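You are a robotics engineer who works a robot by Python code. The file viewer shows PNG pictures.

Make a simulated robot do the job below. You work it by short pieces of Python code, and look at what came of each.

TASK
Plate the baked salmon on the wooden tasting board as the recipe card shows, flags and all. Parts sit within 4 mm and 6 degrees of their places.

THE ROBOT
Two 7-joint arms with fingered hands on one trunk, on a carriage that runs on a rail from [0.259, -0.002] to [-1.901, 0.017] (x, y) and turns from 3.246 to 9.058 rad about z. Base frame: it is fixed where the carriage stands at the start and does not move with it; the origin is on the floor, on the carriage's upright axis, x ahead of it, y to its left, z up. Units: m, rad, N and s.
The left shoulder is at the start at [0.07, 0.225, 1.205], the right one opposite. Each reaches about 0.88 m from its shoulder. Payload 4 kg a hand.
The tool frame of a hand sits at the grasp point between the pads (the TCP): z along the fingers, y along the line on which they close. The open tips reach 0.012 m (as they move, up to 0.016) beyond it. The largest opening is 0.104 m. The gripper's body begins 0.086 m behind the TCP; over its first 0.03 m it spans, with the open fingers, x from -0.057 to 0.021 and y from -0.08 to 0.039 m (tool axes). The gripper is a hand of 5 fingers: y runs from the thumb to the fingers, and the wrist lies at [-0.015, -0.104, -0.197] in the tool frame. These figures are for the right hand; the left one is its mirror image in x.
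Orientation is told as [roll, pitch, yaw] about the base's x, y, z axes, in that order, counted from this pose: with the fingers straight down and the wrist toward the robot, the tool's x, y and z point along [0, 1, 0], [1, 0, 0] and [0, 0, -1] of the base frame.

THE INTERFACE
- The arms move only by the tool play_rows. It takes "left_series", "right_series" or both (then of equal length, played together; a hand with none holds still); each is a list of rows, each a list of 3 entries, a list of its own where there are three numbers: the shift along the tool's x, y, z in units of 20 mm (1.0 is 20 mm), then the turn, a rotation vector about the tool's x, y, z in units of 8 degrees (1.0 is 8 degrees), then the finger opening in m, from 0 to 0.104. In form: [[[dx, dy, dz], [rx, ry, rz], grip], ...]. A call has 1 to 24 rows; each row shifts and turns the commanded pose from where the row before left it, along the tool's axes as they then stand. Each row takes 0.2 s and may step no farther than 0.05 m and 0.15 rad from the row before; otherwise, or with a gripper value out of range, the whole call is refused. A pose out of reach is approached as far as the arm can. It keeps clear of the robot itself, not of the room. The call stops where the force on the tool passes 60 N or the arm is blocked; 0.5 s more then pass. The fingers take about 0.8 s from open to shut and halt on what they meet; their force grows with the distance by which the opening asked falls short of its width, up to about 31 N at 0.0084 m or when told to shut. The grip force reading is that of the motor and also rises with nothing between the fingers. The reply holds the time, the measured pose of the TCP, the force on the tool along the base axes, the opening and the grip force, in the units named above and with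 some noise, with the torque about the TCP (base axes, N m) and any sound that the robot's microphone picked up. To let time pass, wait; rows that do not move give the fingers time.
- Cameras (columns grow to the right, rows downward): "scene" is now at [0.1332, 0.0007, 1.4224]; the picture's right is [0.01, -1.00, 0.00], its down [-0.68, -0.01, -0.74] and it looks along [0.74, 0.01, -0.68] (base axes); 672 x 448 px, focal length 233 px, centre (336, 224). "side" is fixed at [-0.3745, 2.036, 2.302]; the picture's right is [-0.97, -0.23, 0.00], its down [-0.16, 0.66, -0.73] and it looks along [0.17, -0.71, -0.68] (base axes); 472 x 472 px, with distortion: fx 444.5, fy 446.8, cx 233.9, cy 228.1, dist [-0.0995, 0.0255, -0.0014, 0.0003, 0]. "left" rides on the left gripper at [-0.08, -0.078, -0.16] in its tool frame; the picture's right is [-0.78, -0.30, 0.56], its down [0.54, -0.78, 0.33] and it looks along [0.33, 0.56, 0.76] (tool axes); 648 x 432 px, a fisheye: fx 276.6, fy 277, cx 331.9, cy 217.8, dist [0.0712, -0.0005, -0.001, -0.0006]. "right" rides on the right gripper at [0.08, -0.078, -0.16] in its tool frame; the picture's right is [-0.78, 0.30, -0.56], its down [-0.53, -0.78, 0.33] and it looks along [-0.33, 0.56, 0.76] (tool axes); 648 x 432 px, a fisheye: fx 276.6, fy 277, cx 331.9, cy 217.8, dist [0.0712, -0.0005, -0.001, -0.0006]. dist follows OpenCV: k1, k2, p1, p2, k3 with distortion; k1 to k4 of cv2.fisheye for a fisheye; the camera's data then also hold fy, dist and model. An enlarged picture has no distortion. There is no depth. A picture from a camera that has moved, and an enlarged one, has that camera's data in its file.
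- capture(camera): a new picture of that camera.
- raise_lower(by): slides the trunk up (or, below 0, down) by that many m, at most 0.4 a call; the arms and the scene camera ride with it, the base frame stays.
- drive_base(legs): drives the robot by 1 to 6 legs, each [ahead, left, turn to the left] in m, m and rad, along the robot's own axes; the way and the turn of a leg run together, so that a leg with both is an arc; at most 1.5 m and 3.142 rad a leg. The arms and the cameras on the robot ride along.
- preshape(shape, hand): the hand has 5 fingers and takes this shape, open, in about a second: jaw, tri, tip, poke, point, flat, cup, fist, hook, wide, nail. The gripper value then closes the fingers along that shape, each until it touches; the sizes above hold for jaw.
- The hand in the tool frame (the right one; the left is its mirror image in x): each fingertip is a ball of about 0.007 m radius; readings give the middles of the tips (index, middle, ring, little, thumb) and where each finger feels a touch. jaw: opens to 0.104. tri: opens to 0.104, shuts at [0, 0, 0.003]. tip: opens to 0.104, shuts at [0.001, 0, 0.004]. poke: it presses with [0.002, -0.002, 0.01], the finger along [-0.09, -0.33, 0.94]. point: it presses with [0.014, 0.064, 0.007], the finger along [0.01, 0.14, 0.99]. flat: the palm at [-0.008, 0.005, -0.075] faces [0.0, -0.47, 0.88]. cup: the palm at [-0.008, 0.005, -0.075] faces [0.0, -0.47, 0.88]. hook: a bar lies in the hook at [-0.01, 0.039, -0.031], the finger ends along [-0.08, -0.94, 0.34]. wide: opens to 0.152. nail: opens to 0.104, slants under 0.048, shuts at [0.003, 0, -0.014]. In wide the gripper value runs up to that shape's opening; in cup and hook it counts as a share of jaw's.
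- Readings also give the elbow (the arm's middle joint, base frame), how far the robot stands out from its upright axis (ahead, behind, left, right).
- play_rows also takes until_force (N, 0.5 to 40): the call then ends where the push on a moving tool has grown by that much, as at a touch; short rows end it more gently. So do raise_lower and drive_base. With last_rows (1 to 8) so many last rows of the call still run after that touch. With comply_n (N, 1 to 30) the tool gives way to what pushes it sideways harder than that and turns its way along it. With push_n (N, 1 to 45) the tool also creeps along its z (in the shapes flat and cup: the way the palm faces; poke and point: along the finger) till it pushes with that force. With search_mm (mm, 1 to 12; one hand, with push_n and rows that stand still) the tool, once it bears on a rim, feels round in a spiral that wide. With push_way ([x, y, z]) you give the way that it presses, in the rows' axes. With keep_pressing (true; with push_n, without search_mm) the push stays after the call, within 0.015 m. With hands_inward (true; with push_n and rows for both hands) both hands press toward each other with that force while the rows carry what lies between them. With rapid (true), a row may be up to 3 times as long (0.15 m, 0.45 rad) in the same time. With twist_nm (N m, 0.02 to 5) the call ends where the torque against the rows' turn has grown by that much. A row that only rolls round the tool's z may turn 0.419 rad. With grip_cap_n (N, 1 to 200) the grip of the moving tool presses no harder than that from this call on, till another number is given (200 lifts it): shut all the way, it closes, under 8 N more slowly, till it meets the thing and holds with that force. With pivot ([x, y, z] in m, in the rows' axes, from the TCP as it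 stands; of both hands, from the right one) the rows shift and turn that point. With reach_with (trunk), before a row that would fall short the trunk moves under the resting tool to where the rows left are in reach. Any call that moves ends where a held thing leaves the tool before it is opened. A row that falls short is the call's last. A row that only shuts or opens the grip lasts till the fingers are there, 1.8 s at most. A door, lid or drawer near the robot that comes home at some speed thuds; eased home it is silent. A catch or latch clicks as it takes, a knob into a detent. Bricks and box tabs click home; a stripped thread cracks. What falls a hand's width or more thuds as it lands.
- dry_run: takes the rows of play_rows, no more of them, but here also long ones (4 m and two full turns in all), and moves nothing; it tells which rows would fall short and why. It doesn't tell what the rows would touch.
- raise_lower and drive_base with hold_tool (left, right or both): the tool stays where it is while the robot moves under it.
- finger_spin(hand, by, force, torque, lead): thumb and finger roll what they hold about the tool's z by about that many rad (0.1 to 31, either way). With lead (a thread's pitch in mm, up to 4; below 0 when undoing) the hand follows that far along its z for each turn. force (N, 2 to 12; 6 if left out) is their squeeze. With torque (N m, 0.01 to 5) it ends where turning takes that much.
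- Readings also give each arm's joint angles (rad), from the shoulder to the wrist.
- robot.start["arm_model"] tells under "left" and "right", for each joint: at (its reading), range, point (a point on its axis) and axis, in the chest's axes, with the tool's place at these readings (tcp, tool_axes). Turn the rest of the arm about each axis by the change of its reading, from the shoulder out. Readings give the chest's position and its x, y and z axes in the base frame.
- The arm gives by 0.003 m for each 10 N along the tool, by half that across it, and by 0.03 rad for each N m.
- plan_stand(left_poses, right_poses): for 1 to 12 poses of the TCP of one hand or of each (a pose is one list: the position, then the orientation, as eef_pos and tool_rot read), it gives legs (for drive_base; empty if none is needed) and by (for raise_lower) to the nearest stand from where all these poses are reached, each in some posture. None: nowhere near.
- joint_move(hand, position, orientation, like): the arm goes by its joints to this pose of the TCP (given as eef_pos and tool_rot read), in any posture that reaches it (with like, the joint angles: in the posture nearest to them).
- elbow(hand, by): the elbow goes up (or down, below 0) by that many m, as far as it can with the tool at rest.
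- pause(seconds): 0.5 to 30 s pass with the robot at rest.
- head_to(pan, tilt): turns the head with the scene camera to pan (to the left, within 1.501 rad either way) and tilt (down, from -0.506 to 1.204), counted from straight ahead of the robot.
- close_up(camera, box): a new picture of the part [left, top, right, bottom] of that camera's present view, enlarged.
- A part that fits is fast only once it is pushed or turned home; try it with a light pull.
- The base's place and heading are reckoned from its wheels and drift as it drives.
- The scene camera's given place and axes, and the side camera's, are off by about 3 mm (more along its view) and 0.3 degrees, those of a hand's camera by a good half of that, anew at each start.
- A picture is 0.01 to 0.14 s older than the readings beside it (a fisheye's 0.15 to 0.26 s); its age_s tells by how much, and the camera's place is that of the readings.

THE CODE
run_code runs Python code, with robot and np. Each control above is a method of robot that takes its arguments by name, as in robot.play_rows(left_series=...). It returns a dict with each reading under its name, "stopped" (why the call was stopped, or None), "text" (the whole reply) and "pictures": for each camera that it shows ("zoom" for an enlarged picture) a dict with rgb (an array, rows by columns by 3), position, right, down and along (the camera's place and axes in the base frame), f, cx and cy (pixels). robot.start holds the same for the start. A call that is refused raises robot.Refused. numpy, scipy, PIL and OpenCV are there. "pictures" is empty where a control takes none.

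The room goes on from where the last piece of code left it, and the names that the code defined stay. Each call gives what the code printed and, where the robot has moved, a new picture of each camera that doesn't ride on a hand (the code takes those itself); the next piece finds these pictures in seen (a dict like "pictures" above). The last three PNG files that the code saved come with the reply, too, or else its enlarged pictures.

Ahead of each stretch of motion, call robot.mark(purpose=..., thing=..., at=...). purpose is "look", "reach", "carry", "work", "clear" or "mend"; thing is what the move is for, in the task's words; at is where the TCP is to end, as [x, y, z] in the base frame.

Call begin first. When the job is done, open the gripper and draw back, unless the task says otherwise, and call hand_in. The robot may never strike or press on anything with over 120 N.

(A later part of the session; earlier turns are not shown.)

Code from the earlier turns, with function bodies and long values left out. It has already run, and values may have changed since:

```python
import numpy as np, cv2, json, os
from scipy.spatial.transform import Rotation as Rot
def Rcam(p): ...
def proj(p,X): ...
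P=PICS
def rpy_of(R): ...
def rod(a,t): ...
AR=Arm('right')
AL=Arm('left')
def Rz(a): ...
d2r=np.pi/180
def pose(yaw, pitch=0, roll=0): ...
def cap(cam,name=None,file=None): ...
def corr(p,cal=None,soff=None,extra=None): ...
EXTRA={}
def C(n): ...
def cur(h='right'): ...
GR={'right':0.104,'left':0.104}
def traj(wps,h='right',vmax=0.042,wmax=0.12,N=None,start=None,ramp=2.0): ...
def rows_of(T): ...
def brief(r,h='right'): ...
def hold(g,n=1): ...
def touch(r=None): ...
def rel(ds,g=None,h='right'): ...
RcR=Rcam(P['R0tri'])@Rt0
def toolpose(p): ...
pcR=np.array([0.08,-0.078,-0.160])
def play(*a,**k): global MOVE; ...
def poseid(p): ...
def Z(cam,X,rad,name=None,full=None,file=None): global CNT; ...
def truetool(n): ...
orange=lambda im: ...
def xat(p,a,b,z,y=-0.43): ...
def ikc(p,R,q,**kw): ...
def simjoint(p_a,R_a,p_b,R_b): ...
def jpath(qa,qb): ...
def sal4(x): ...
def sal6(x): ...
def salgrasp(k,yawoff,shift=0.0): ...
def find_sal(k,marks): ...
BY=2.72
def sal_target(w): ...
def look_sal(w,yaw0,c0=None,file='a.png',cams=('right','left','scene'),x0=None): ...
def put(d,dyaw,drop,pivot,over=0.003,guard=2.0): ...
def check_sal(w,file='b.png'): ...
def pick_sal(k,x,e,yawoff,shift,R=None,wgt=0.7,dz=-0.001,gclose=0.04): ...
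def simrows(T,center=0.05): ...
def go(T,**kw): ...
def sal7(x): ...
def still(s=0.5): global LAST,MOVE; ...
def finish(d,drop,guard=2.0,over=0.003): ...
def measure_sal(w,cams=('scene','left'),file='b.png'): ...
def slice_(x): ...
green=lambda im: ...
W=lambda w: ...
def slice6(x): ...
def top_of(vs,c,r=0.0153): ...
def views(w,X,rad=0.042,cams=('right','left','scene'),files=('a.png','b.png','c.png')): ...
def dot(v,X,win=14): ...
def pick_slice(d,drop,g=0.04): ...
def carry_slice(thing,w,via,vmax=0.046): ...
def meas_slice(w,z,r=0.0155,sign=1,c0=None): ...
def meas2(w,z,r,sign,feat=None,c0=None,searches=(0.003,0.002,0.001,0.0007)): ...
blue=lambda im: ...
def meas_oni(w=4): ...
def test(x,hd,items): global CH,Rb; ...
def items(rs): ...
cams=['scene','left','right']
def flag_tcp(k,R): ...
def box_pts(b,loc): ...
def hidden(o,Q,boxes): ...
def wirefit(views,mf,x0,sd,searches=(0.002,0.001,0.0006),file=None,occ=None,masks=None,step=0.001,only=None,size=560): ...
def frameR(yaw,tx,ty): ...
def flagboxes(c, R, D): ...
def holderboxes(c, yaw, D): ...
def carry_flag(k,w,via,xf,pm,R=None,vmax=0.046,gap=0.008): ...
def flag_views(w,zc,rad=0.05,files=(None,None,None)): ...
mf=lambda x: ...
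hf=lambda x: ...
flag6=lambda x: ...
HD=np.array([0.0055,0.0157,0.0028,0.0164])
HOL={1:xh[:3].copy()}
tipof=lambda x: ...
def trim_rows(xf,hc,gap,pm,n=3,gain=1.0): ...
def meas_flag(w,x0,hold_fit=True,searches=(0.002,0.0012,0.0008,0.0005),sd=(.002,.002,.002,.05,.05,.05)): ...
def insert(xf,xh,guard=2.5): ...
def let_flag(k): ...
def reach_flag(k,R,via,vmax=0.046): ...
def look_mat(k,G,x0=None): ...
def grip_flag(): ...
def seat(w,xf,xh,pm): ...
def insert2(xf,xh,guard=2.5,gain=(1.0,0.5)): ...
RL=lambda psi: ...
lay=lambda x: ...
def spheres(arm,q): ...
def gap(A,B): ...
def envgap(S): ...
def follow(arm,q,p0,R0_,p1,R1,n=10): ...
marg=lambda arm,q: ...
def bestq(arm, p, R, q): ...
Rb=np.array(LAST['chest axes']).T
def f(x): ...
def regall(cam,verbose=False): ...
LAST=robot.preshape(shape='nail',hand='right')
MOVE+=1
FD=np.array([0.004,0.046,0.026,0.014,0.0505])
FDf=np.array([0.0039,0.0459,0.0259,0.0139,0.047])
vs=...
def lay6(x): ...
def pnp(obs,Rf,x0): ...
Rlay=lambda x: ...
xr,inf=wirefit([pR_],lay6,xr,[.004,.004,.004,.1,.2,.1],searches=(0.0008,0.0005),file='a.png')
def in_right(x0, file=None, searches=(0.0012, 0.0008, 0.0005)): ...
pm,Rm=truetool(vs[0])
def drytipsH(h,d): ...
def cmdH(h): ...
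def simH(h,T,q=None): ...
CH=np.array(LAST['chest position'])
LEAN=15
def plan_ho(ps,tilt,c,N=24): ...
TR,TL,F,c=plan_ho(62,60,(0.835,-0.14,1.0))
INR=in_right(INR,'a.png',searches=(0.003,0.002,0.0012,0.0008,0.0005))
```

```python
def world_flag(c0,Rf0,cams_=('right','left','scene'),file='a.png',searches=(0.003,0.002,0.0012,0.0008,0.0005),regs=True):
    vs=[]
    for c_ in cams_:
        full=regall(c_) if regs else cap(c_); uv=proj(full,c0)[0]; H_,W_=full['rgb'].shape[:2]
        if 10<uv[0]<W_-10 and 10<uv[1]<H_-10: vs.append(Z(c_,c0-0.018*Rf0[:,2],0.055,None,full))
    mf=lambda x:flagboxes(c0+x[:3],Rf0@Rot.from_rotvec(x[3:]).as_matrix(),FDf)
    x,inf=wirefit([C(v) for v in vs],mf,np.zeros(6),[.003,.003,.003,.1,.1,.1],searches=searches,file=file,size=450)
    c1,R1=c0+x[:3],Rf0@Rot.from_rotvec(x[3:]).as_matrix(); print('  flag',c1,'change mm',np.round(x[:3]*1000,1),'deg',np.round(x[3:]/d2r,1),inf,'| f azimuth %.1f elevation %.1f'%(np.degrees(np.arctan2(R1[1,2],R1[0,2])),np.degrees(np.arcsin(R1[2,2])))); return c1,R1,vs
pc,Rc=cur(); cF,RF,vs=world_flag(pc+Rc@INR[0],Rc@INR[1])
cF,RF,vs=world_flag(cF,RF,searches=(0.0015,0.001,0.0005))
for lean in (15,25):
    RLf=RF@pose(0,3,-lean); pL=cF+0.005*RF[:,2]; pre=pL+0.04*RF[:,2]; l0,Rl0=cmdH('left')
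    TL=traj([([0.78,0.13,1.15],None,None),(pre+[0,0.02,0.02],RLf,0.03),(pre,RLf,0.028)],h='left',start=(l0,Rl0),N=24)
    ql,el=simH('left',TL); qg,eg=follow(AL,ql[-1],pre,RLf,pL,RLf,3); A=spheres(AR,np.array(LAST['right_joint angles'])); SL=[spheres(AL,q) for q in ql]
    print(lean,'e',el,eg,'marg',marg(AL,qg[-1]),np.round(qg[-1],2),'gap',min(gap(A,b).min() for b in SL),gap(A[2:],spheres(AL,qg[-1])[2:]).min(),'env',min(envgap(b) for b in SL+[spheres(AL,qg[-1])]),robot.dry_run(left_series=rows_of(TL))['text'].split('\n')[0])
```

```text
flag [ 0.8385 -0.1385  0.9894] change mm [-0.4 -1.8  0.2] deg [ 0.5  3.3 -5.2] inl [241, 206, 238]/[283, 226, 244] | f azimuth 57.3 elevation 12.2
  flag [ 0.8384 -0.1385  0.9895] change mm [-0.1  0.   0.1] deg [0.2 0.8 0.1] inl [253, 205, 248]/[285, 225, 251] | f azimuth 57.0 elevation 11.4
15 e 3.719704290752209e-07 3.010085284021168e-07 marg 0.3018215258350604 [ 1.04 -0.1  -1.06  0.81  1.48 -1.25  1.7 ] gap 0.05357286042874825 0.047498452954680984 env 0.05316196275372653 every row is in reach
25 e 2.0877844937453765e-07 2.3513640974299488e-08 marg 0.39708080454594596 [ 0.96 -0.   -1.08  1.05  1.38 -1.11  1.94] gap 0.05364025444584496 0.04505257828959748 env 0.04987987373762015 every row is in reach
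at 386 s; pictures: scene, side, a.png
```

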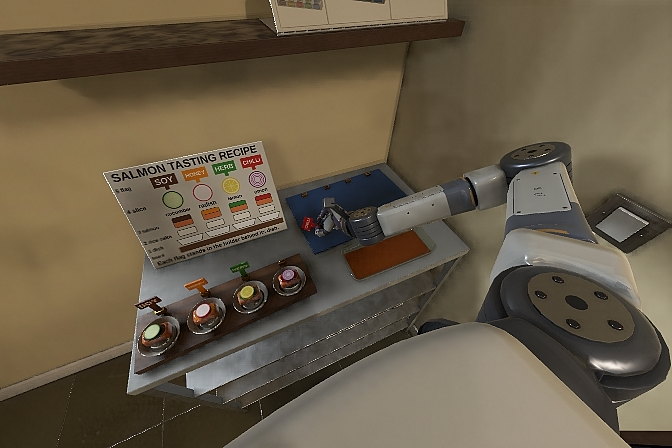

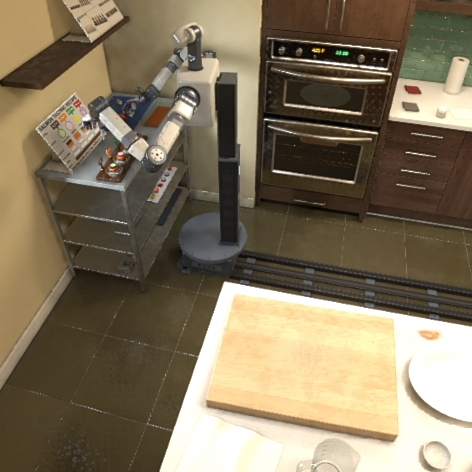

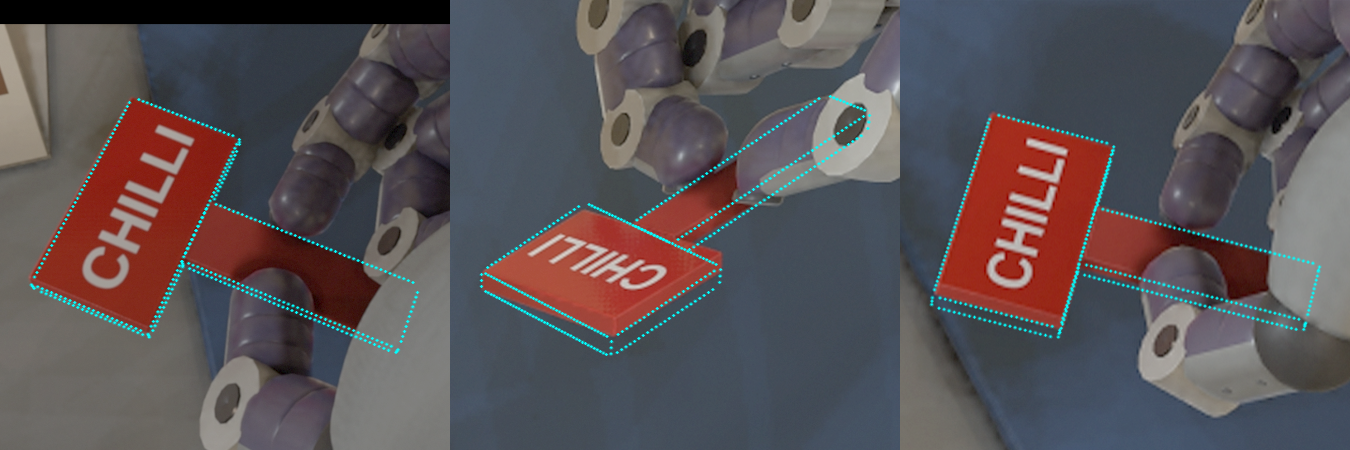

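```python
V=[C(v) for v in vs]; res=[]
for a_ in (-14,-8,8,14):
    for dn in (0,0.002):
        c0=cF-dn*RF[:,0]; Rf0=RF@Rz(a_*d2r)
        mf=lambda x:flagboxes(c0+x[:3],Rf0@Rot.from_rotvec(x[3:]).as_matrix(),FDf)
        x,inf=wirefit(V,mf,np.zeros(6),[.003,.003,.003,.1,.1,.1],searches=(0.002,0.0012,0.0008,0.0005)); res.append((sum(eval(inf[4:].split('/')[0])),c0+x[:3],Rf0@Rot.from_rotvec(x[3:]).as_matrix())); print(a_,dn,res[-1][1],np.round(Rot.from_matrix(RF.T@res[-1][2]).as_rotvec()/d2r,1),inf)
_,cF,RF=max(res,key=lambda t:t[0]); cF,RF,vs=world_flag(cF,RF,searches=(0.001,0.0005)); print(RF.round(3))
```

```text
-14 0 [ 0.8384 -0.1385  0.9896] [0. 0. 0.] inl [242, 206, 244]/[285, 230, 250]
-14 0.002 [ 0.8383 -0.1388  0.9906] [ 0.7 -0.3 -3.6] inl [253, 191, 227]/[265, 203, 230]
-8 0 [ 0.8384 -0.1385  0.9895] [ 0.   0.1 -0. ] inl [235, 201, 244]/[285, 225, 251]
-8 0.002 [ 0.8379 -0.1386  0.9906] [-0.3 -1.3  2.4] inl [272, 206, 238]/[284, 228, 265]
8 0 [ 0.8383 -0.1389  0.9908] [-0.4 -3.2  5.3] inl [286, 272, 305]/[286, 276, 316]
8 0.002 [ 0.8383 -0.1389  0.9908] [-0.4 -3.1  5.3] inl [285, 266, 313]/[285, 277, 315]
14 0 [ 0.8383 -0.1389  0.9908] [-0.4 -3.1  5.3] inl [286, 267, 306]/[286, 279, 315]
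14 0.002 [ 0.8381 -0.1389  0.9911] [-0.5 -2.9  6.4] inl [287, 232, 311]/[287, 250, 315]
  flag [ 0.8383 -0.1389  0.9908] change mm [ 0. -0.  0.] deg [-0.  -0.1 -0. ] inl [287, 274, 308]/[287, 279, 317] | f azimuth 57.6 elevation 14.6
[[ 0.15  -0.842  0.518]
 [ 0.204  0.539  0.817]
 [-0.967 -0.017  0.253]]
at 386 s; pictures: a.png
```

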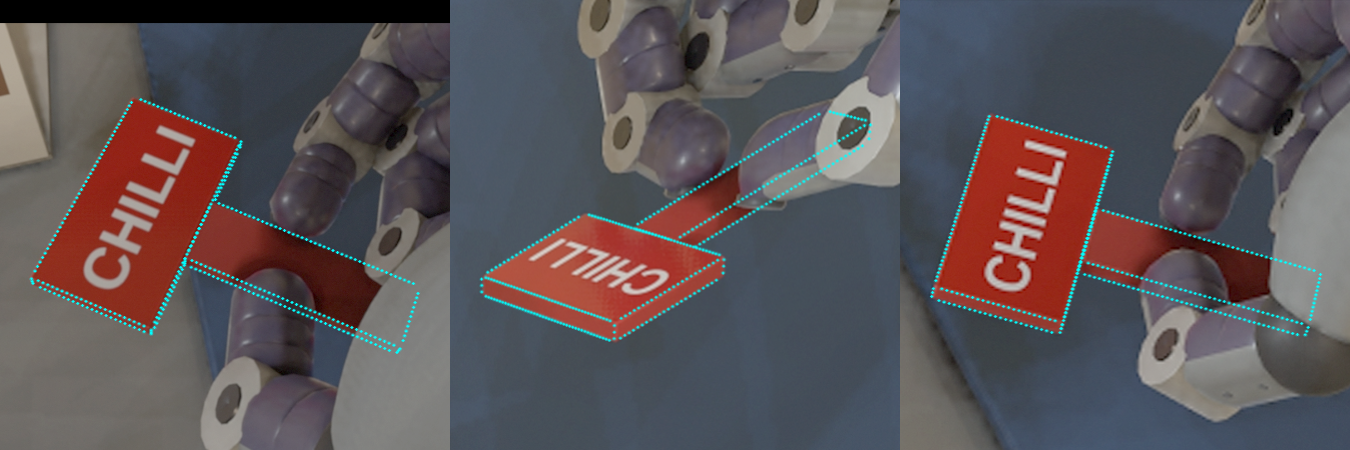

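```python
LEAN=20; RLf=RF@pose(0,3,-LEAN); pL=cF+0.005*RF[:,2]
robot.mark(purpose='mend',thing='CHILLI flag',at=list(map(float,pL)))
LAST=robot.preshape(shape='tri',hand='left'); MOVE+=1; GR['left']=min(0.104,LAST['left_gripper_width']); print(LAST['left_fingertips'],LAST['right_touch'])
pre=pL+0.032*RF[:,2]; l0,Rl0=cmdH('left')
TL=traj([([0.79,0.13,1.14],None,None),(pre+0.03*RF[:,2]+[-0.005,0.005,0.012],RLf,0.03),(pre,RLf,0.028)],h='left',start=(l0,Rl0),N=24)
ql,el=simH('left',TL); A=spheres(AR,np.array(LAST['right_joint angles'])); SL=[spheres(AL,q) for q in ql]; d_=robot.dry_run(left_series=rows_of(TL))['text'].split('\n')[0]
g_=min(gap(A,b).min() for b in SL); e_=min(envgap(b) for b in SL); print(el,g_,e_,d_)
assert el<0.001 and g_>0.03 and e_>0.03 and d_.startswith('every')
r=play(left=rows_of(TL),quiet=True); brief(r,'left'); still(); touch(); print(LAST['left_fingertips'])
cF,RF,vs=world_flag(cF,RF,searches=(0.002,0.0012,0.0008,0.0005)); cap('left',file='b.png')
```

```text
[[-0.0088, 0.0576, 0.0033], [0.009, 0.0588, 0.0037], [0.0246, -0.0084, -0.051], [0.036, -0.0102, -0.0576], [-0.0004, -0.06, 0.0016]] [[-0.0018, 0.0048, -0.0079], None, None, None, [0.0012, -0.0086, -0.0069]]
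2.0853173858757236e-07 0.04657578238397442 0.063270311330816 every row is in reach
t=392.2 stopped: None | pos [0.8577, -0.1097, 1.0007] rpy [-23.5  72.2  53.9] F [-0.1, 0.7, 0.1] w 0.0281 gf 0.0 
   q [1.063, -0.045, -1.059, 0.901, 1.407, -1.274, 1.878] el [0.5996, 0.2377, 1.152] chest z 1.3063
    right_touch: [[-0.0014, 0.006, -0.0084], -, -, -, [-0.0006, -0.0085, -0.0084]] / left joints allow a turn about the tool's z of: [2.269, -0.349]
   tips [0.0037, 0.0112, -0.0143] [-0.0088, -0.0036, -0.0572] [0.0042, -0.0141, -0.0145] {'right_touch': [[-0.0008, 0.0061, -0.008], None, None, None, [-0.0006, -0.0088, -0.0087]]}
[[-0.0089, 0.0201, 0.0041], [0.0094, 0.0213, 0.0044], [0.0257, -0.0065, -0.0549], [0.0368, -0.0081, -0.0615], [-0.0004, -0.0221, 0.0033]]
  flag [ 0.8367 -0.1382  0.99  ] change mm [-1.6  0.7 -0.8] deg [-3.5  3.2  0.7] inl [234, 252, 317]/[264, 264, 322] | f azimuth 61.2 elevation 11.4
at 393 s; pictures: scene, side, a.png, b.png
```

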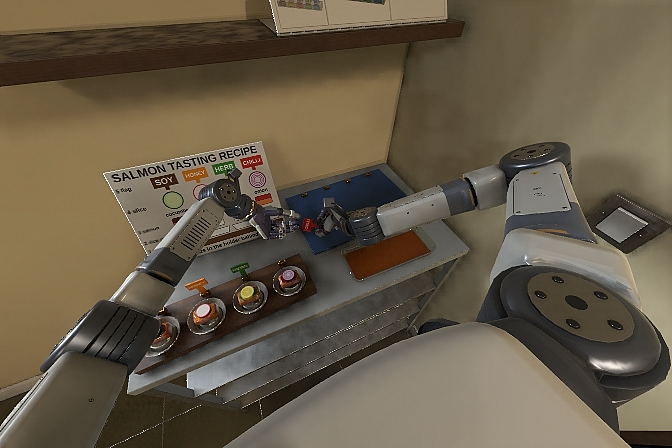

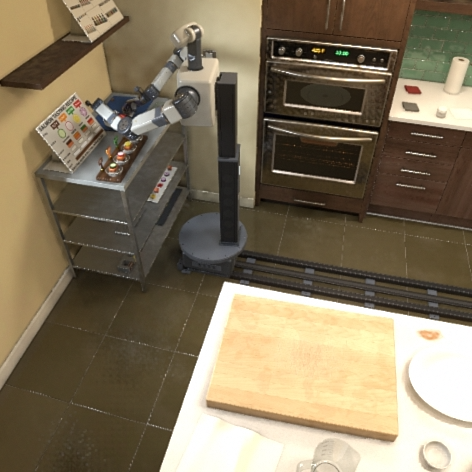

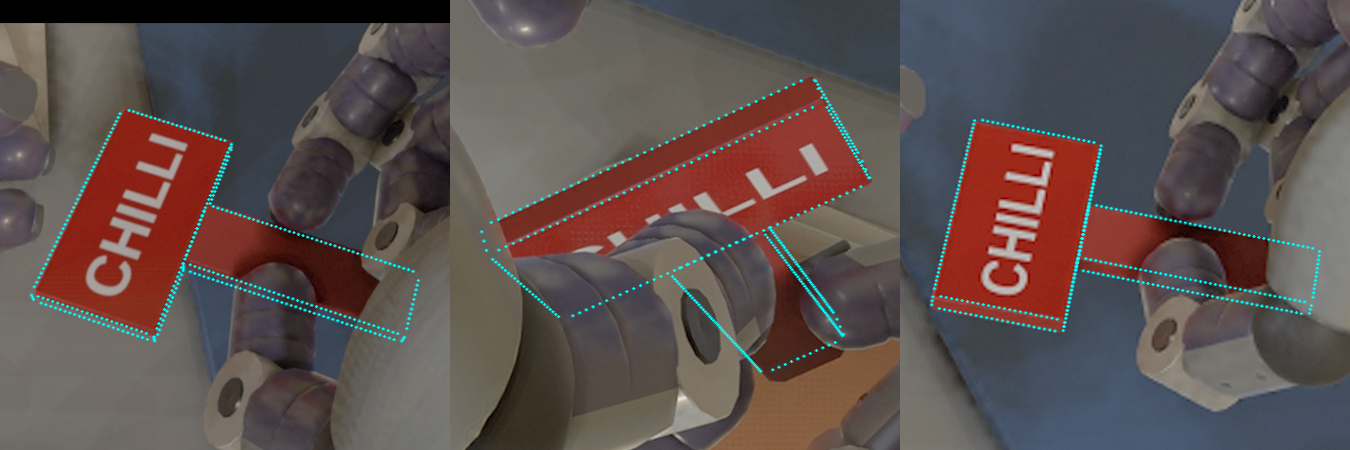

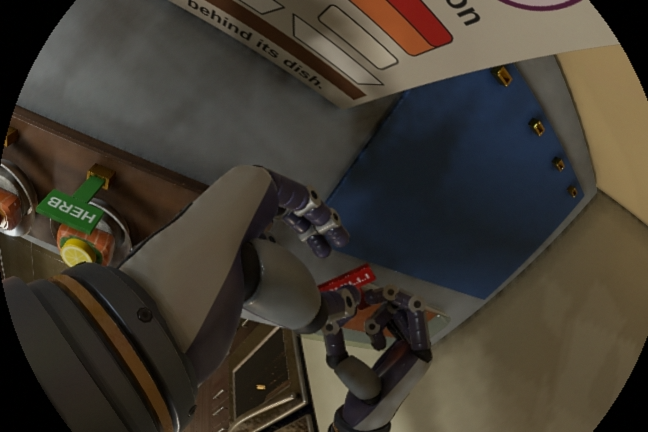

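```python
def touchL(): print('   L tips',[LAST['left_fingertips'][i] for i in (0,1,4)],LAST.get('left_touch'),'w',LAST['left_gripper_width'],'gf',LAST['left_grip_force'])
pmL,RmL=truetool(vs[1]); l0,Rl0=cmdH('left'); eL=pmL-l0; print('true-cmd',eL*1000)
RLf=RF@pose(0,3,-LEAN); pL=cF+0.0005*RF[:,2]-0.0037*RLf[:,2]-0.7*eL
TL=traj([(pL+0.018*RF[:,2],RLf,0.024),(pL,RLf,0.02)],h='left',start=(l0,Rl0),N=5,ramp=1.5)
r=play(left=rows_of(TL),quiet=True); brief(r,'left'); still(); touchL()
cF,RF,vs=world_flag(cF,RF,searches=(0.0015,0.001,0.0005)); pmL,RmL=truetool(vs[1]); print('flag in left tool mm',RmL.T@(cF-pmL)*1000,np.round(Rot.from_matrix((RF@pose(0,3,-LEAN)).T@RmL).as_rotvec()/d2r,1))
```

```text
true-cmd [-4.4869  4.8731 -0.5933]
t=394.1 stopped: None | pos [0.8409, -0.1363, 0.9901] rpy [-23.9  75.7  57.1] F [-0.6, -0.2, 0.4] w 0.0188 gf 0.0 
   q [1.059, -0.028, -1.189, 0.969, 1.504, -1.138, 1.997] el [0.5962, 0.2404, 1.1463] chest z 1.3063
    right_touch: [[-0.0014, 0.0058, -0.0087], -, -, -, [-0.0002, -0.0079, -0.0084]] / left joints allow a turn about the tool's z of: [1.222, -0.524]
   L tips [[-0.0083, 0.0169, 0.0039], [0.009, 0.0172, 0.0048], [-0.0003, -0.0178, 0.002]] None w 0.021 gf 0.0
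  flag [ 0.8369 -0.1384  0.9913] change mm [ 0.2 -0.3  1.3] deg [-1.1 -3.9  1.3] inl [264, 196, 216]/[270, 233, 236] | f azimuth 62.4 elevation 15.3
flag in left tool mm [-7.9339 -0.3755 -0.6093] [ 4.1 68.7 39.2]
at 395 s; pictures: scene, side, a.png
```

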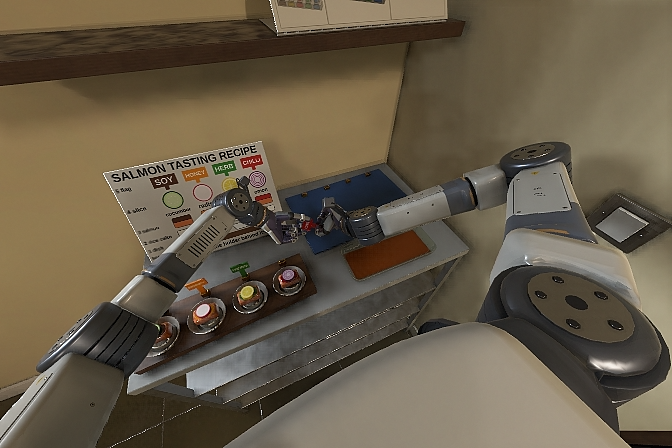

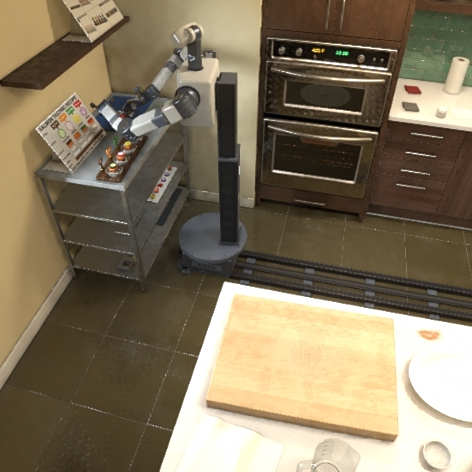

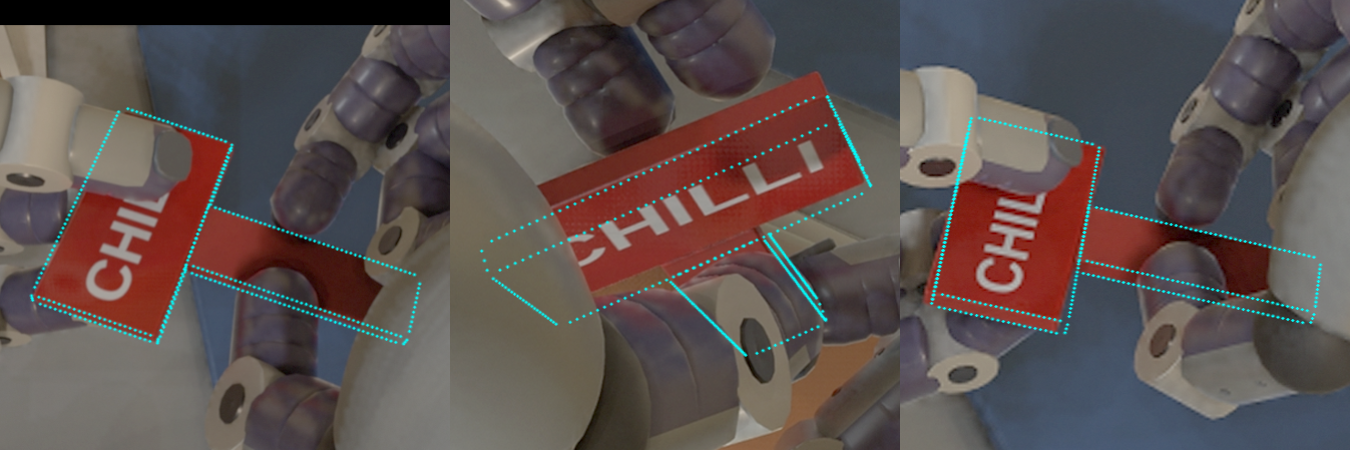

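```python
print(RcR,pcR)
Mx=np.diag([-1,1,1.]); RcL=np.diag([-1,1,1.])@RcR@Mx; pcL=Mx@pcR; print(RcL.round(2))
def truetoolL(n):
    q=corr(P[n],cal=np.zeros(6),extra=EXTRA.get(poseid(P[n]))); R=Rcam(q).T@RcL; return q['position']-R@pcL,R
def refit(cF,RF,vs,droops=(0,4,8,12),rolls=(0,),file='a.png'):
    V=[C(v) for v in vs]; res=[]; piv=cF-0.03*RF[:,2]
    for a_ in droops:
        for b_ in rolls:
            Rf0=RF@rod([0,1,0],a_*d2r)@Rz(b_*d2r); c0=piv+0.03*Rf0[:,2]
            mf=lambda x:flagboxes(c0+x[:3],Rf0@Rot.from_rotvec(x[3:]).as_matrix(),FDf)
            x,inf=wirefit(V,mf,np.zeros(6),[.003,.003,.003,.1,.1,.1],searches=(0.0015,0.001,0.0005)); res.append((sum(eval(inf[4:].split('/')[0])),c0+x[:3],Rf0@Rot.from_rotvec(x[3:]).as_matrix())); print(a_,b_,res[-1][1],np.round(Rot.from_matrix(RF.T@res[-1][2]).as_rotvec()/d2r,1),inf)
    _,c0,Rf0=max(res,key=lambda t:t[0]); mf=lambda x:flagboxes(c0+x[:3],Rf0@Rot.from_rotvec(x[3:]).as_matrix(),FDf)
    x,inf=wirefit(V,mf,np.zeros(6),[.003,.003,.003,.1,.1,.1],searches=(0.0008,0.0005),file=file,size=450); return c0+x[:3],Rf0@Rot.from_rotvec(x[3:]).as_matrix()
cF,RF=refit(cF,RF,vs); pmL,RmL=truetoolL(vs[1]); print(pmL-cmdH('left')[0],'flag in left tool mm',RmL.T@(cF-pmL)*1000,np.round(Rot.from_matrix((RF@pose(0,3,-LEAN)).T@RmL).as_rotvec()/d2r,1),np.degrees(np.arcsin(RF[2,2])))
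```

```text
[[-0.776   0.2974 -0.5561]
 [-0.5352 -0.777   0.3313]
 [-0.3336  0.5547  0.7622]] [ 0.08  -0.078 -0.16 ]
[[-0.78 -0.3   0.56]
 [ 0.54 -0.78  0.33]
 [ 0.33  0.55  0.76]]
0 0 [ 0.8369 -0.1385  0.9913] [-0.2 -0.4  0.3] inl [264, 194, 213]/[268, 234, 230]
4 0 [ 0.8375 -0.1378  0.9886] [-0.   4.3 -2.3] inl [239, 249, 241]/[257, 287, 266]
8 0 [ 0.8375 -0.1378  0.9886] [-0.   4.4 -2.2] inl [244, 251, 234]/[254, 285, 261]
12 0 [ 0.8378 -0.1372  0.9859] [0.3 8.2 1.4] inl [195, 178, 205]/[220, 245, 234]
[ 0.0005  0.0016 -0.0009] flag in left tool mm [3.5052 0.9281 2.2777] [-0.6  1.4 -1. ] 11.083823144471124
at 395 s; pictures: scene, side, a.png
```

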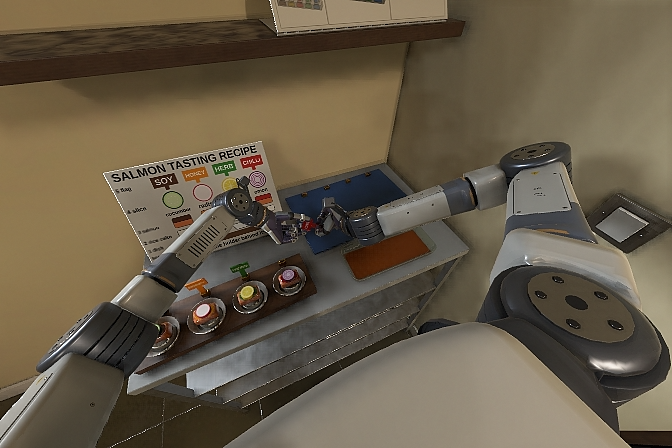

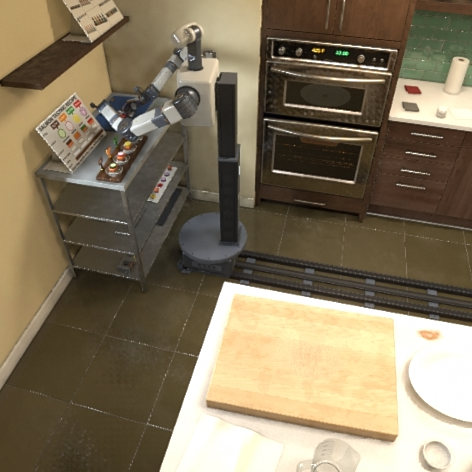

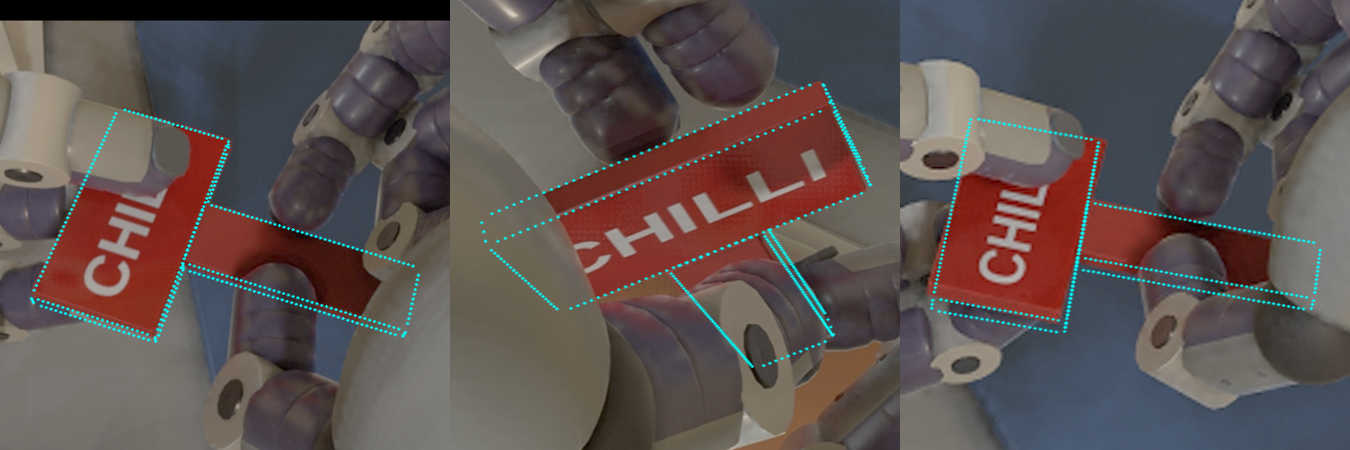

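```python
rows=[[[0.0017/0.02,0.0003/0.02,-0.0006/0.02],[0,0,0],0.016],[[0.0016/0.02,0.0002/0.02,-0.0006/0.02],[0,0,0],0.011]]+hold(0.0,1)
r=play(left=rows,quiet=True,grip_cap_n=7); brief(r,'left'); touchL(); still(); touchL(); touch()
cF,RF,vs=world_flag(cF,RF,searches=(0.002,0.0012,0.0008,0.0005)); pmL,RmL=truetoolL(vs[1]); print('flag in left tool mm',RmL.T@(cF-pmL)*1000,np.round(Rot.from_matrix((RF@pose(0,3,-LEAN)).T@RmL).as_rotvec()/d2r,1))
```

```text
t=396.7 stopped: None | pos [0.837, -0.1366, 0.9908] rpy [-23.8  75.7  57.2] F [-0.1, -0.3, -0.7] w 0.0014 gf 6.9 
   q [1.054, -0.017, -1.19, 0.991, 1.499, -1.138, 2.009] el [0.5959, 0.2469, 1.1457] chest z 1.3063
    right_touch: [[-0.0016, 0.0062, -0.0075], -, -, -, [0.0003, -0.0084, -0.0079]] / left joints allow a turn about the tool's z of: [1.222, -0.524]
   L tips [[-0.0087, 0.0075, 0.0038], [0.0087, 0.0064, 0.0033], [-0.0004, -0.0085, 0.0027]] [[-0.0083, 0.0026, 0.004], [0.0072, 0.0009, 0.0041], None, None, [-0.0001, -0.0013, 0.0028]] w 0.0014 gf 6.9
   L tips [[-0.0087, 0.0075, 0.0038], [0.0087, 0.0064, 0.0033], [-0.0004, -0.0085, 0.0027]] [[-0.0094, 0.002, 0.0049], [0.0077, 0.001, 0.0033], None, None, [0.0, -0.0016, 0.0026]] w 0.0013 gf 6.8
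   tips [0.0037, 0.0112, -0.0143] [-0.0088, -0.0036, -0.0572] [0.004, -0.0139, -0.0152] {'left_touch': [[-0.0094, 0.002, 0.0049], [0.0077, 0.001, 0.0033], None, None, [0.0, -0.0016, 0.0026]], 'right_touch': [[-0.0005, 0.0063, -0.0086], None, None, None, [-0.0001, -0.0083, -0.0081]]}
  flag [ 0.8394 -0.1389  0.9902] change mm [ 1.9 -1.1  1.6] deg [ 4.7 -0.7  2.9] inl [246, 196, 271]/[264, 218, 273] | f azimuth 57.5 elevation 11.8
flag in left tool mm [-1.6808 -0.1491  2.4853] [ 0.9 -3.5  1.3]
at 397 s; pictures: scene, side, a.png
```

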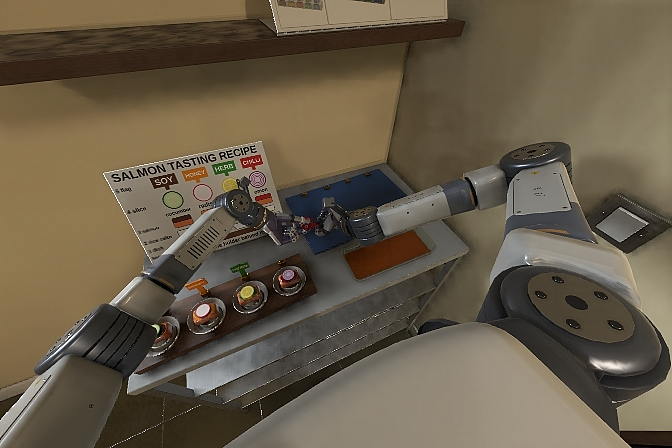

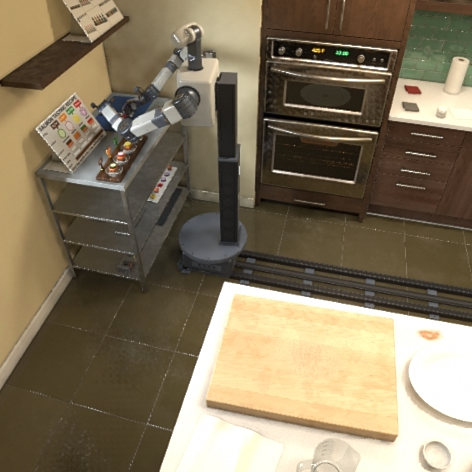

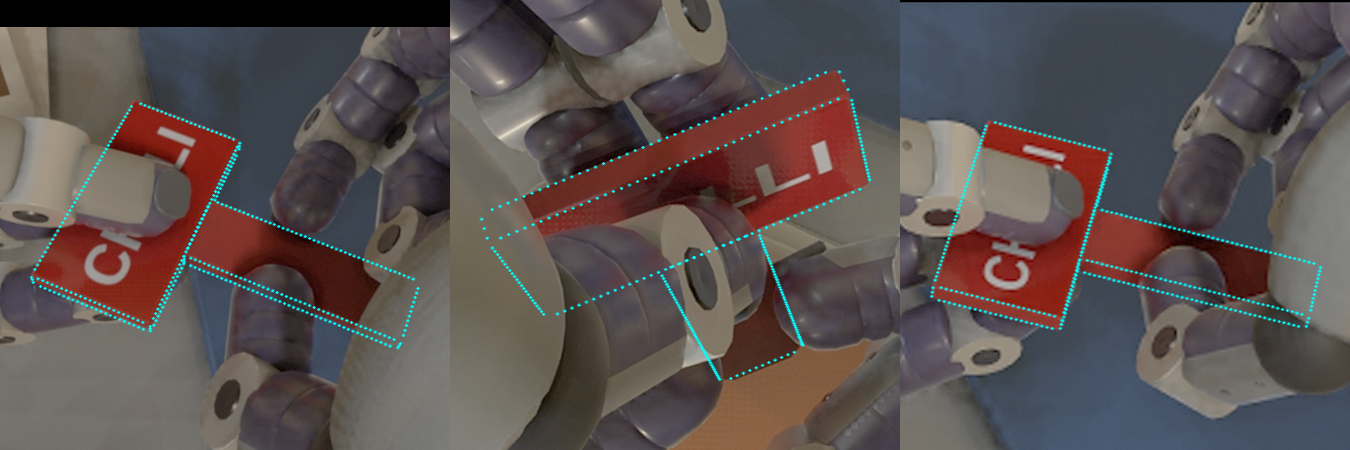

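```python
p0,R0_=cmdH('right'); pe=p0-0.075*R0_[:,2]
robot.mark(purpose='clear',thing='CHILLI flag',at=list(map(float,pe)))
r=play(hold(0.018,1)+hold(0.032,2),quiet=True); touchL(); touch()
assert LAST.get('left_touch') and not LAST.get('right_touch')
TR=traj([(pe,R0_,0.04)],start=(p0,R0_),vmax=0.02); r=play(rows_of(TR)); still(); touchL()
cF,RF,vs=world_flag(cF,RF,searches=(0.003,0.002,0.0012,0.0008,0.0005)); pmL,RmL=truetoolL(vs[1]); INL=(RmL.T@(cF-pmL),RmL.T@RF); print('flag in left tool mm',INL[0]*1000,np.round(Rot.from_matrix((RF@pose(0,3,-LEAN)).T@RmL).as_rotvec()/d2r,1)); cap('right',file='b.png')
```

```text
L tips [[-0.0087, 0.0075, 0.0038], [0.0076, 0.0061, 0.004], [-0.0004, -0.0085, 0.0027]] [[-0.009, 0.0018, 0.0025], [0.0081, 0.0007, 0.0044], None, None, [0.0006, -0.002, 0.0036]] w 0.0013 gf 7.2
   tips [0.0018, 0.0223, -0.0138] [-0.0102, -0.0045, -0.0478] [0.0019, -0.0244, -0.015] {'left_touch': [[-0.009, 0.0018, 0.0025], [0.0081, 0.0007, 0.0044], None, None, [0.0006, -0.002, 0.0036]]}
t=400.6 stopped: None | pos [0.8024, -0.2065, 1.0352] rpy [ 41.6   0.6 -28.7] F [-1.0, 0.2, 0.2] w 0.0398 gf 0.1 
   q [1.447, 1.377, -1.937, 2.239, 0.229, -0.778, 2.416] el [0.4822, -0.5319, 1.2912] chest z 1.3098
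    right joints allow a turn about the tool's z of: [1.571, -0.698]
   L tips [[-0.0087, 0.0075, 0.0038], [0.0076, 0.0061, 0.004], [-0.0004, -0.0085, 0.0027]] [[-0.0096, 0.0023, 0.0027], [0.0077, 0.0011, 0.0033], None, None, [0.0005, -0.0023, 0.0027]] w 0.0013 gf 7.1
  flag [ 0.8395 -0.1387  0.9901] change mm [ 0.1  0.2 -0. ] deg [-1.7  1.2  0. ] inl [332, 244, 315]/[342, 263, 315] | f azimuth 59.3 elevation 10.6
flag in left tool mm [-1.6209 -0.0683  2.5215] [-0.1 -1.9  1.8]
at 401 s; pictures: scene, side, a.png, b.png
```

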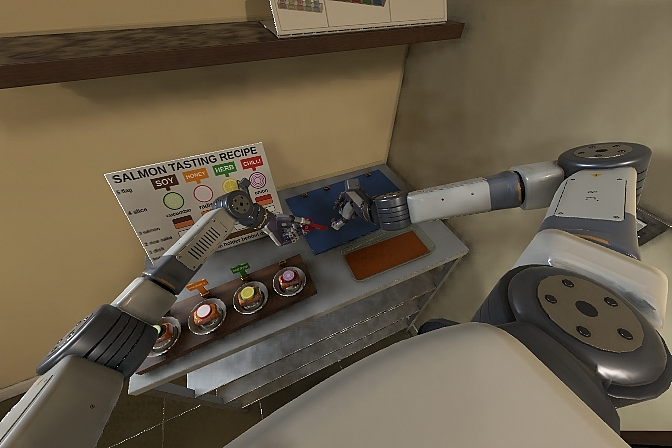

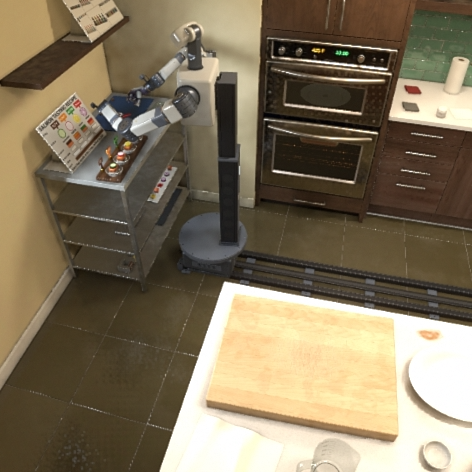

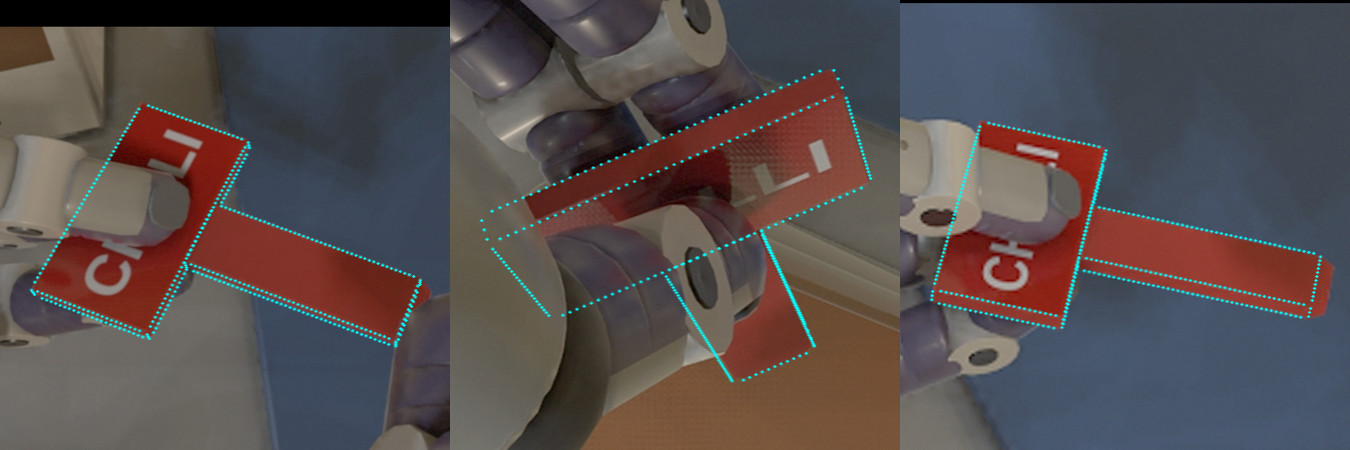

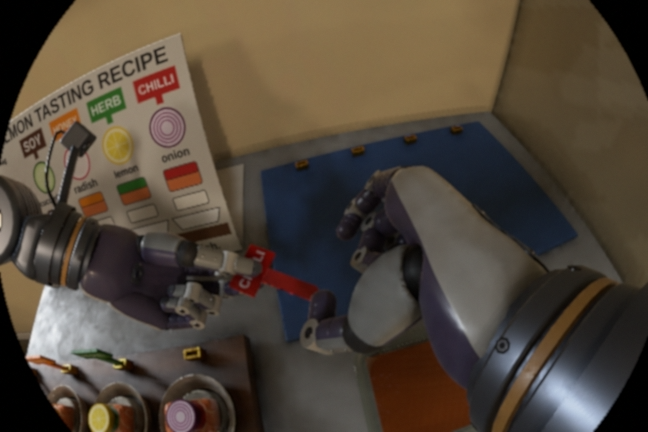

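```python
l0,Rl0=cmdH('left'); Rt=Rz(BY*d2r)@INL[1].T; cS=np.r_[HOL[4][:2],0.9640]; pS=cS-Rt@INL[0]; ph=pS+[0,0,0.0164+0.012]
TL=traj([([0.825,-0.10,1.012],None,None),(ph+[0.004,-0.01,0.016],Rt,None),(ph,Rt,None)],h='left',start=(l0,Rl0),N=24,wmax=0.05,vmax=0.008)
ql,el=simH('left',TL); A=spheres(AR,np.array(LAST['right_joint angles'])); SL=[spheres(AL,q) for q in ql]; qs_,es=follow(AL,ql[-1],ph,Rt,pS,Rt,2)
tips_=np.array([x_+R_@(INL[0]-0.0635*INL[1][:,2]) for x_,R_ in zip(TL[0],TL[1])]); print(np.round(tips_[::3],3))
d_=robot.dry_run(left_series=rows_of(TL))['text'].split('\n')[0]; g_=min(gap(A,b).min() for b in SL); e_=min(envgap(b) for b in SL); print(el,g_,e_,'seated env',envgap(spheres(AL,qs_[-1])),d_,np.round(rpy_of(Rt)/d2r,1))
assert el<0.001 and g_>0.02 and e_>0.015 and d_.startswith('every') and tips_[:,2].min()>0.925
robot.mark(purpose='carry',thing='CHILLI flag',at=list(map(float,pS)))
r=play(left=rows_of(TL),quiet=True); brief(r,'left'); still(); touchL()
def meas4(x0,searches=(0.002,0.0012,0.0008,0.0005)):
    fulls={c_:regall(c_) for c_ in cams}; hc=HOL[4]
    vs=[Z(c_,[*hc[:2],0.5*(x0[2]+0.915)],0.058,None,fulls[c_]) for c_ in cams]; V=[C(v) for v in vs]
    xf,inf=wirefit(V,flag6,x0,[.002,.002,.002,.05,.05,.05],file='a.png',searches=searches,occ=lambda x:holderboxes(hc,BY*d2r,HD),size=450)
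    V2=[C(Z(c_,hc+[0,0,0.001],0.02,None,fulls[c_])) for c_ in cams]
    xh,inf2=wirefit(V2,lambda x:holderboxes(x,BY*d2r,HD),hc,[.001,.001,.001],file='b.png',searches=(0.001,0.0007,0.0004),occ=lambda x:flagboxes(xf[:3],frameR(*xf[3:6]),FD),size=450,step=0.0007)
    pm=truetoolL(vs[1])[0]; tp=tipof(xf)
    print('flag',xf[:3],'yaw off %.1f tilt %.1f %.1f'%(xf[3]/d2r-BY,xf[4]/d2r,xf[5]/d2r),inf,'| holder',xh,inf2,'\n  tip-holder mm',np.round((tp-xh)*1000,2),'flag-tool',np.round((xf[:3]-pm)*1000,1)); return xf,xh,pm
xf,xh,pm=meas4(np.r_[cS+[0,0,0.0284],BY*d2r,0,0],searches=(0.004,0.003,0.002,0.0012,0.0008,0.0005))
```

```text
[[ 0.807 -0.193  0.979]
 [ 0.802 -0.18   0.978]
 [ 0.796 -0.16   0.976]
 [ 0.792 -0.138  0.97 ]
 [ 0.79  -0.115  0.961]
 [ 0.789 -0.09   0.953]
 [ 0.79  -0.067  0.948]
 [ 0.794 -0.047  0.945]
 [ 0.791 -0.034  0.929]]
3.9415602417295e-08 0.05780974197613143 0.04618157910969418 seated env 0.022429638017234632 every row is in reach [-21.8  -3.7   1.1]
t=406.3 stopped: None | pos [0.7914, -0.032, 0.9936] rpy [-21.7  -3.7   1.1] F [0.0, -0.3, -0.6] w 0.001 gf 6.9 
   q [1.264, 0.325, -1.656, 1.806, 0.51, -1.075, 1.744] el [0.5964, 0.3612, 1.2076] chest z 1.3067
    left joints allow a turn about the tool's z of: [3.84, -2.094]
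   L tips [[-0.0087, 0.0075, 0.0038], [0.0073, 0.007, 0.0038], [-0.0004, -0.0085, 0.0027]] [[-0.0093, 0.0018, 0.0033], [0.0086, 0.0014, 0.0045], None, None, [0.0001, -0.0026, 0.0025]] w 0.001 gf 7.3
flag [ 0.7919 -0.0342  0.992 ] yaw off -1.2 tilt -0.8 1.7 inl [245, 235, 314]/[245, 240, 317] | holder [ 0.7908 -0.0338  0.9168] inl [264, 284, 291]/[264, 284, 291] 
  tip-holder mm [-0.77 -1.3  11.7 ] flag-tool [ 0.9 -2.3 -2.4]
at 407 s; pictures: scene, side, a.png, b.png
```

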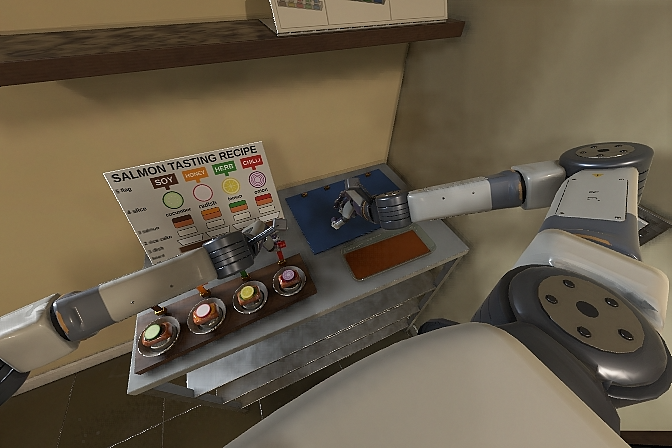

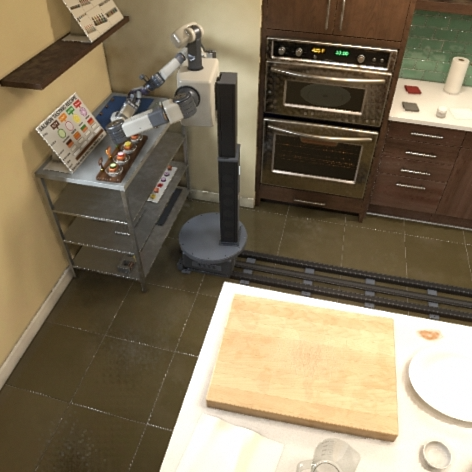

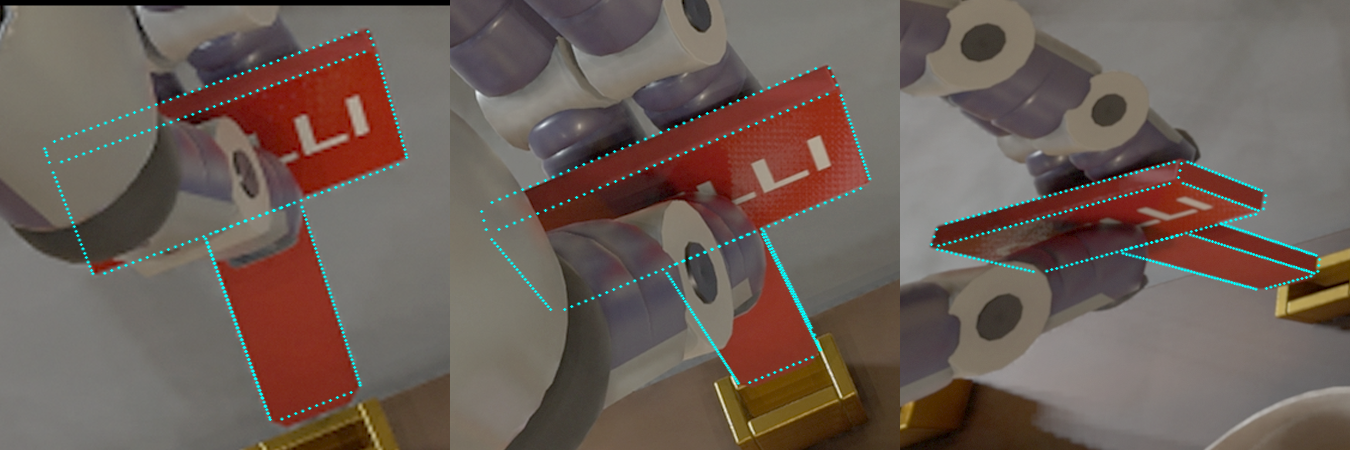

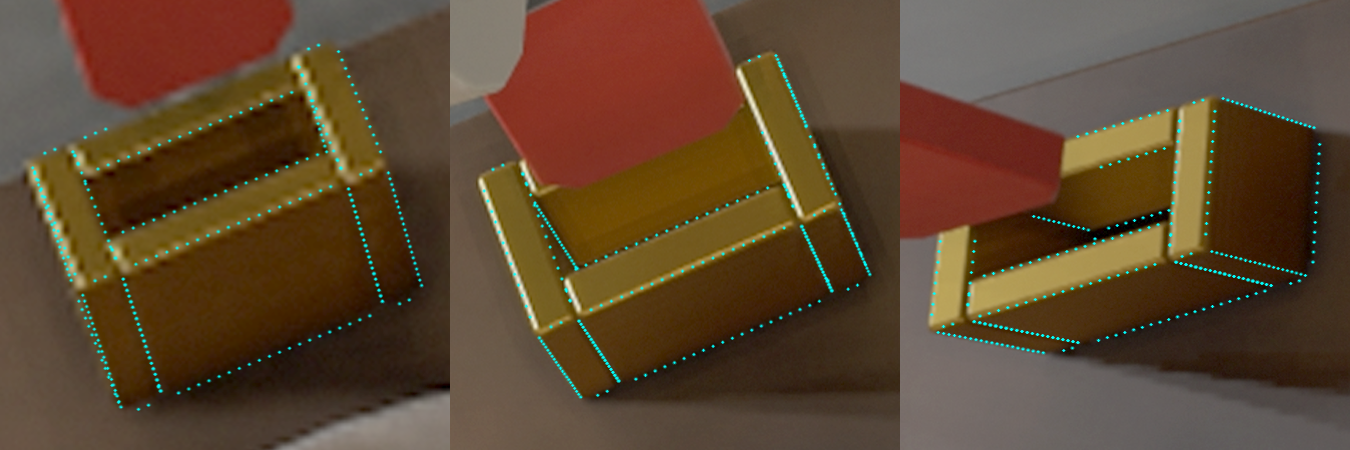

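```python
def relL(ds,g=None): return rel(ds,g,h='left')
l0,Rl0=cmdH('left'); Q=Rz(BY*d2r)@frameR(*xf[3:6]).T; rv=Rot.from_matrix(Q).as_rotvec(); tp=tipof(xf); d=xh+[0,0,0.002]+Q@(pm-tp)-pm; print(d*1000,rv/d2r)
ss=[0,0.5,1,1,1]; zs=[0,0.15,0.4,0.75,1]
TL=(np.array([l0+np.r_[d[:2]*s_,d[2]*z_] for s_,z_ in zip(ss,zs)]),np.array([Rot.from_rotvec(rv*s_).as_matrix()@Rl0 for s_ in ss]),np.zeros(5))
r=play(left=rows_of(TL),quiet=True,until_force=2); brief(r,'left'); still()
xf,xh,pm=meas4(np.r_[xh+[0,0,0.002+0.0635],BY*d2r,0,0])
def insertL(xf,d):
    drop=xf[2]-0.9640; z0=cmdH('left')[0][2]; st=[[d[0],d[1],-0.0006],[0,0,-0.0012],[0,0,-0.002]]; rest=drop-0.002+sum(s[2] for s in st); n=int(np.ceil(rest/0.004))
    st+=[[0,0,-rest/n]]*n+[[0,0,-0.0013]]*4
    r=play(left=relL(st),quiet=True,until_force=2.5); brief(r,'left'); still(); touchL(); dz=z0-cmdH('left')[0][2]; print('went %.1f of %.1f'%(dz*1000,drop*1000),LAST['left_mean force']); return dz
e_=(tipof(xf)-xh)[:2]
if abs(e_[0])<0.0006 and abs(e_[1])<0.0012:
    dz=insertL(xf,-0.5*e_); xf,xh,pm=meas4(np.r_[xf[:2],xf[2]-dz+0.0005,BY*d2r,0,0],searches=(0.003,0.002,0.0012,0.0008,0.0005))
```

```text
[-1.2047  0.4047 -9.6674] [ 0.7744 -1.6726  1.1619]
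t=408.0 stopped: None | pos [0.788, -0.0319, 0.9861] rpy [-21.2  -5.4   2.3] F [-0.2, -1.1, -0.1] w 0.001 gf 6.8 
   q [1.253, 0.316, -1.686, 1.815, 0.438, -1.1, 1.801] el [0.5941, 0.3584, 1.2011] chest z 1.3047
    left joints allow a turn about the tool's z of: [4.189, -1.92]
flag [ 0.7902 -0.0341  0.9823] yaw off 0.1 tilt -0.4 0.0 inl [222, 227, 317]/[223, 249, 321] | holder [ 0.7909 -0.0338  0.9167] inl [242, 287, 268]/[242, 287, 268] 
  tip-holder mm [-0.73 -0.75  2.05] flag-tool [ 1.3 -2.1 -2.8]
at 409 s; pictures: scene, side, a.png, b.png
```

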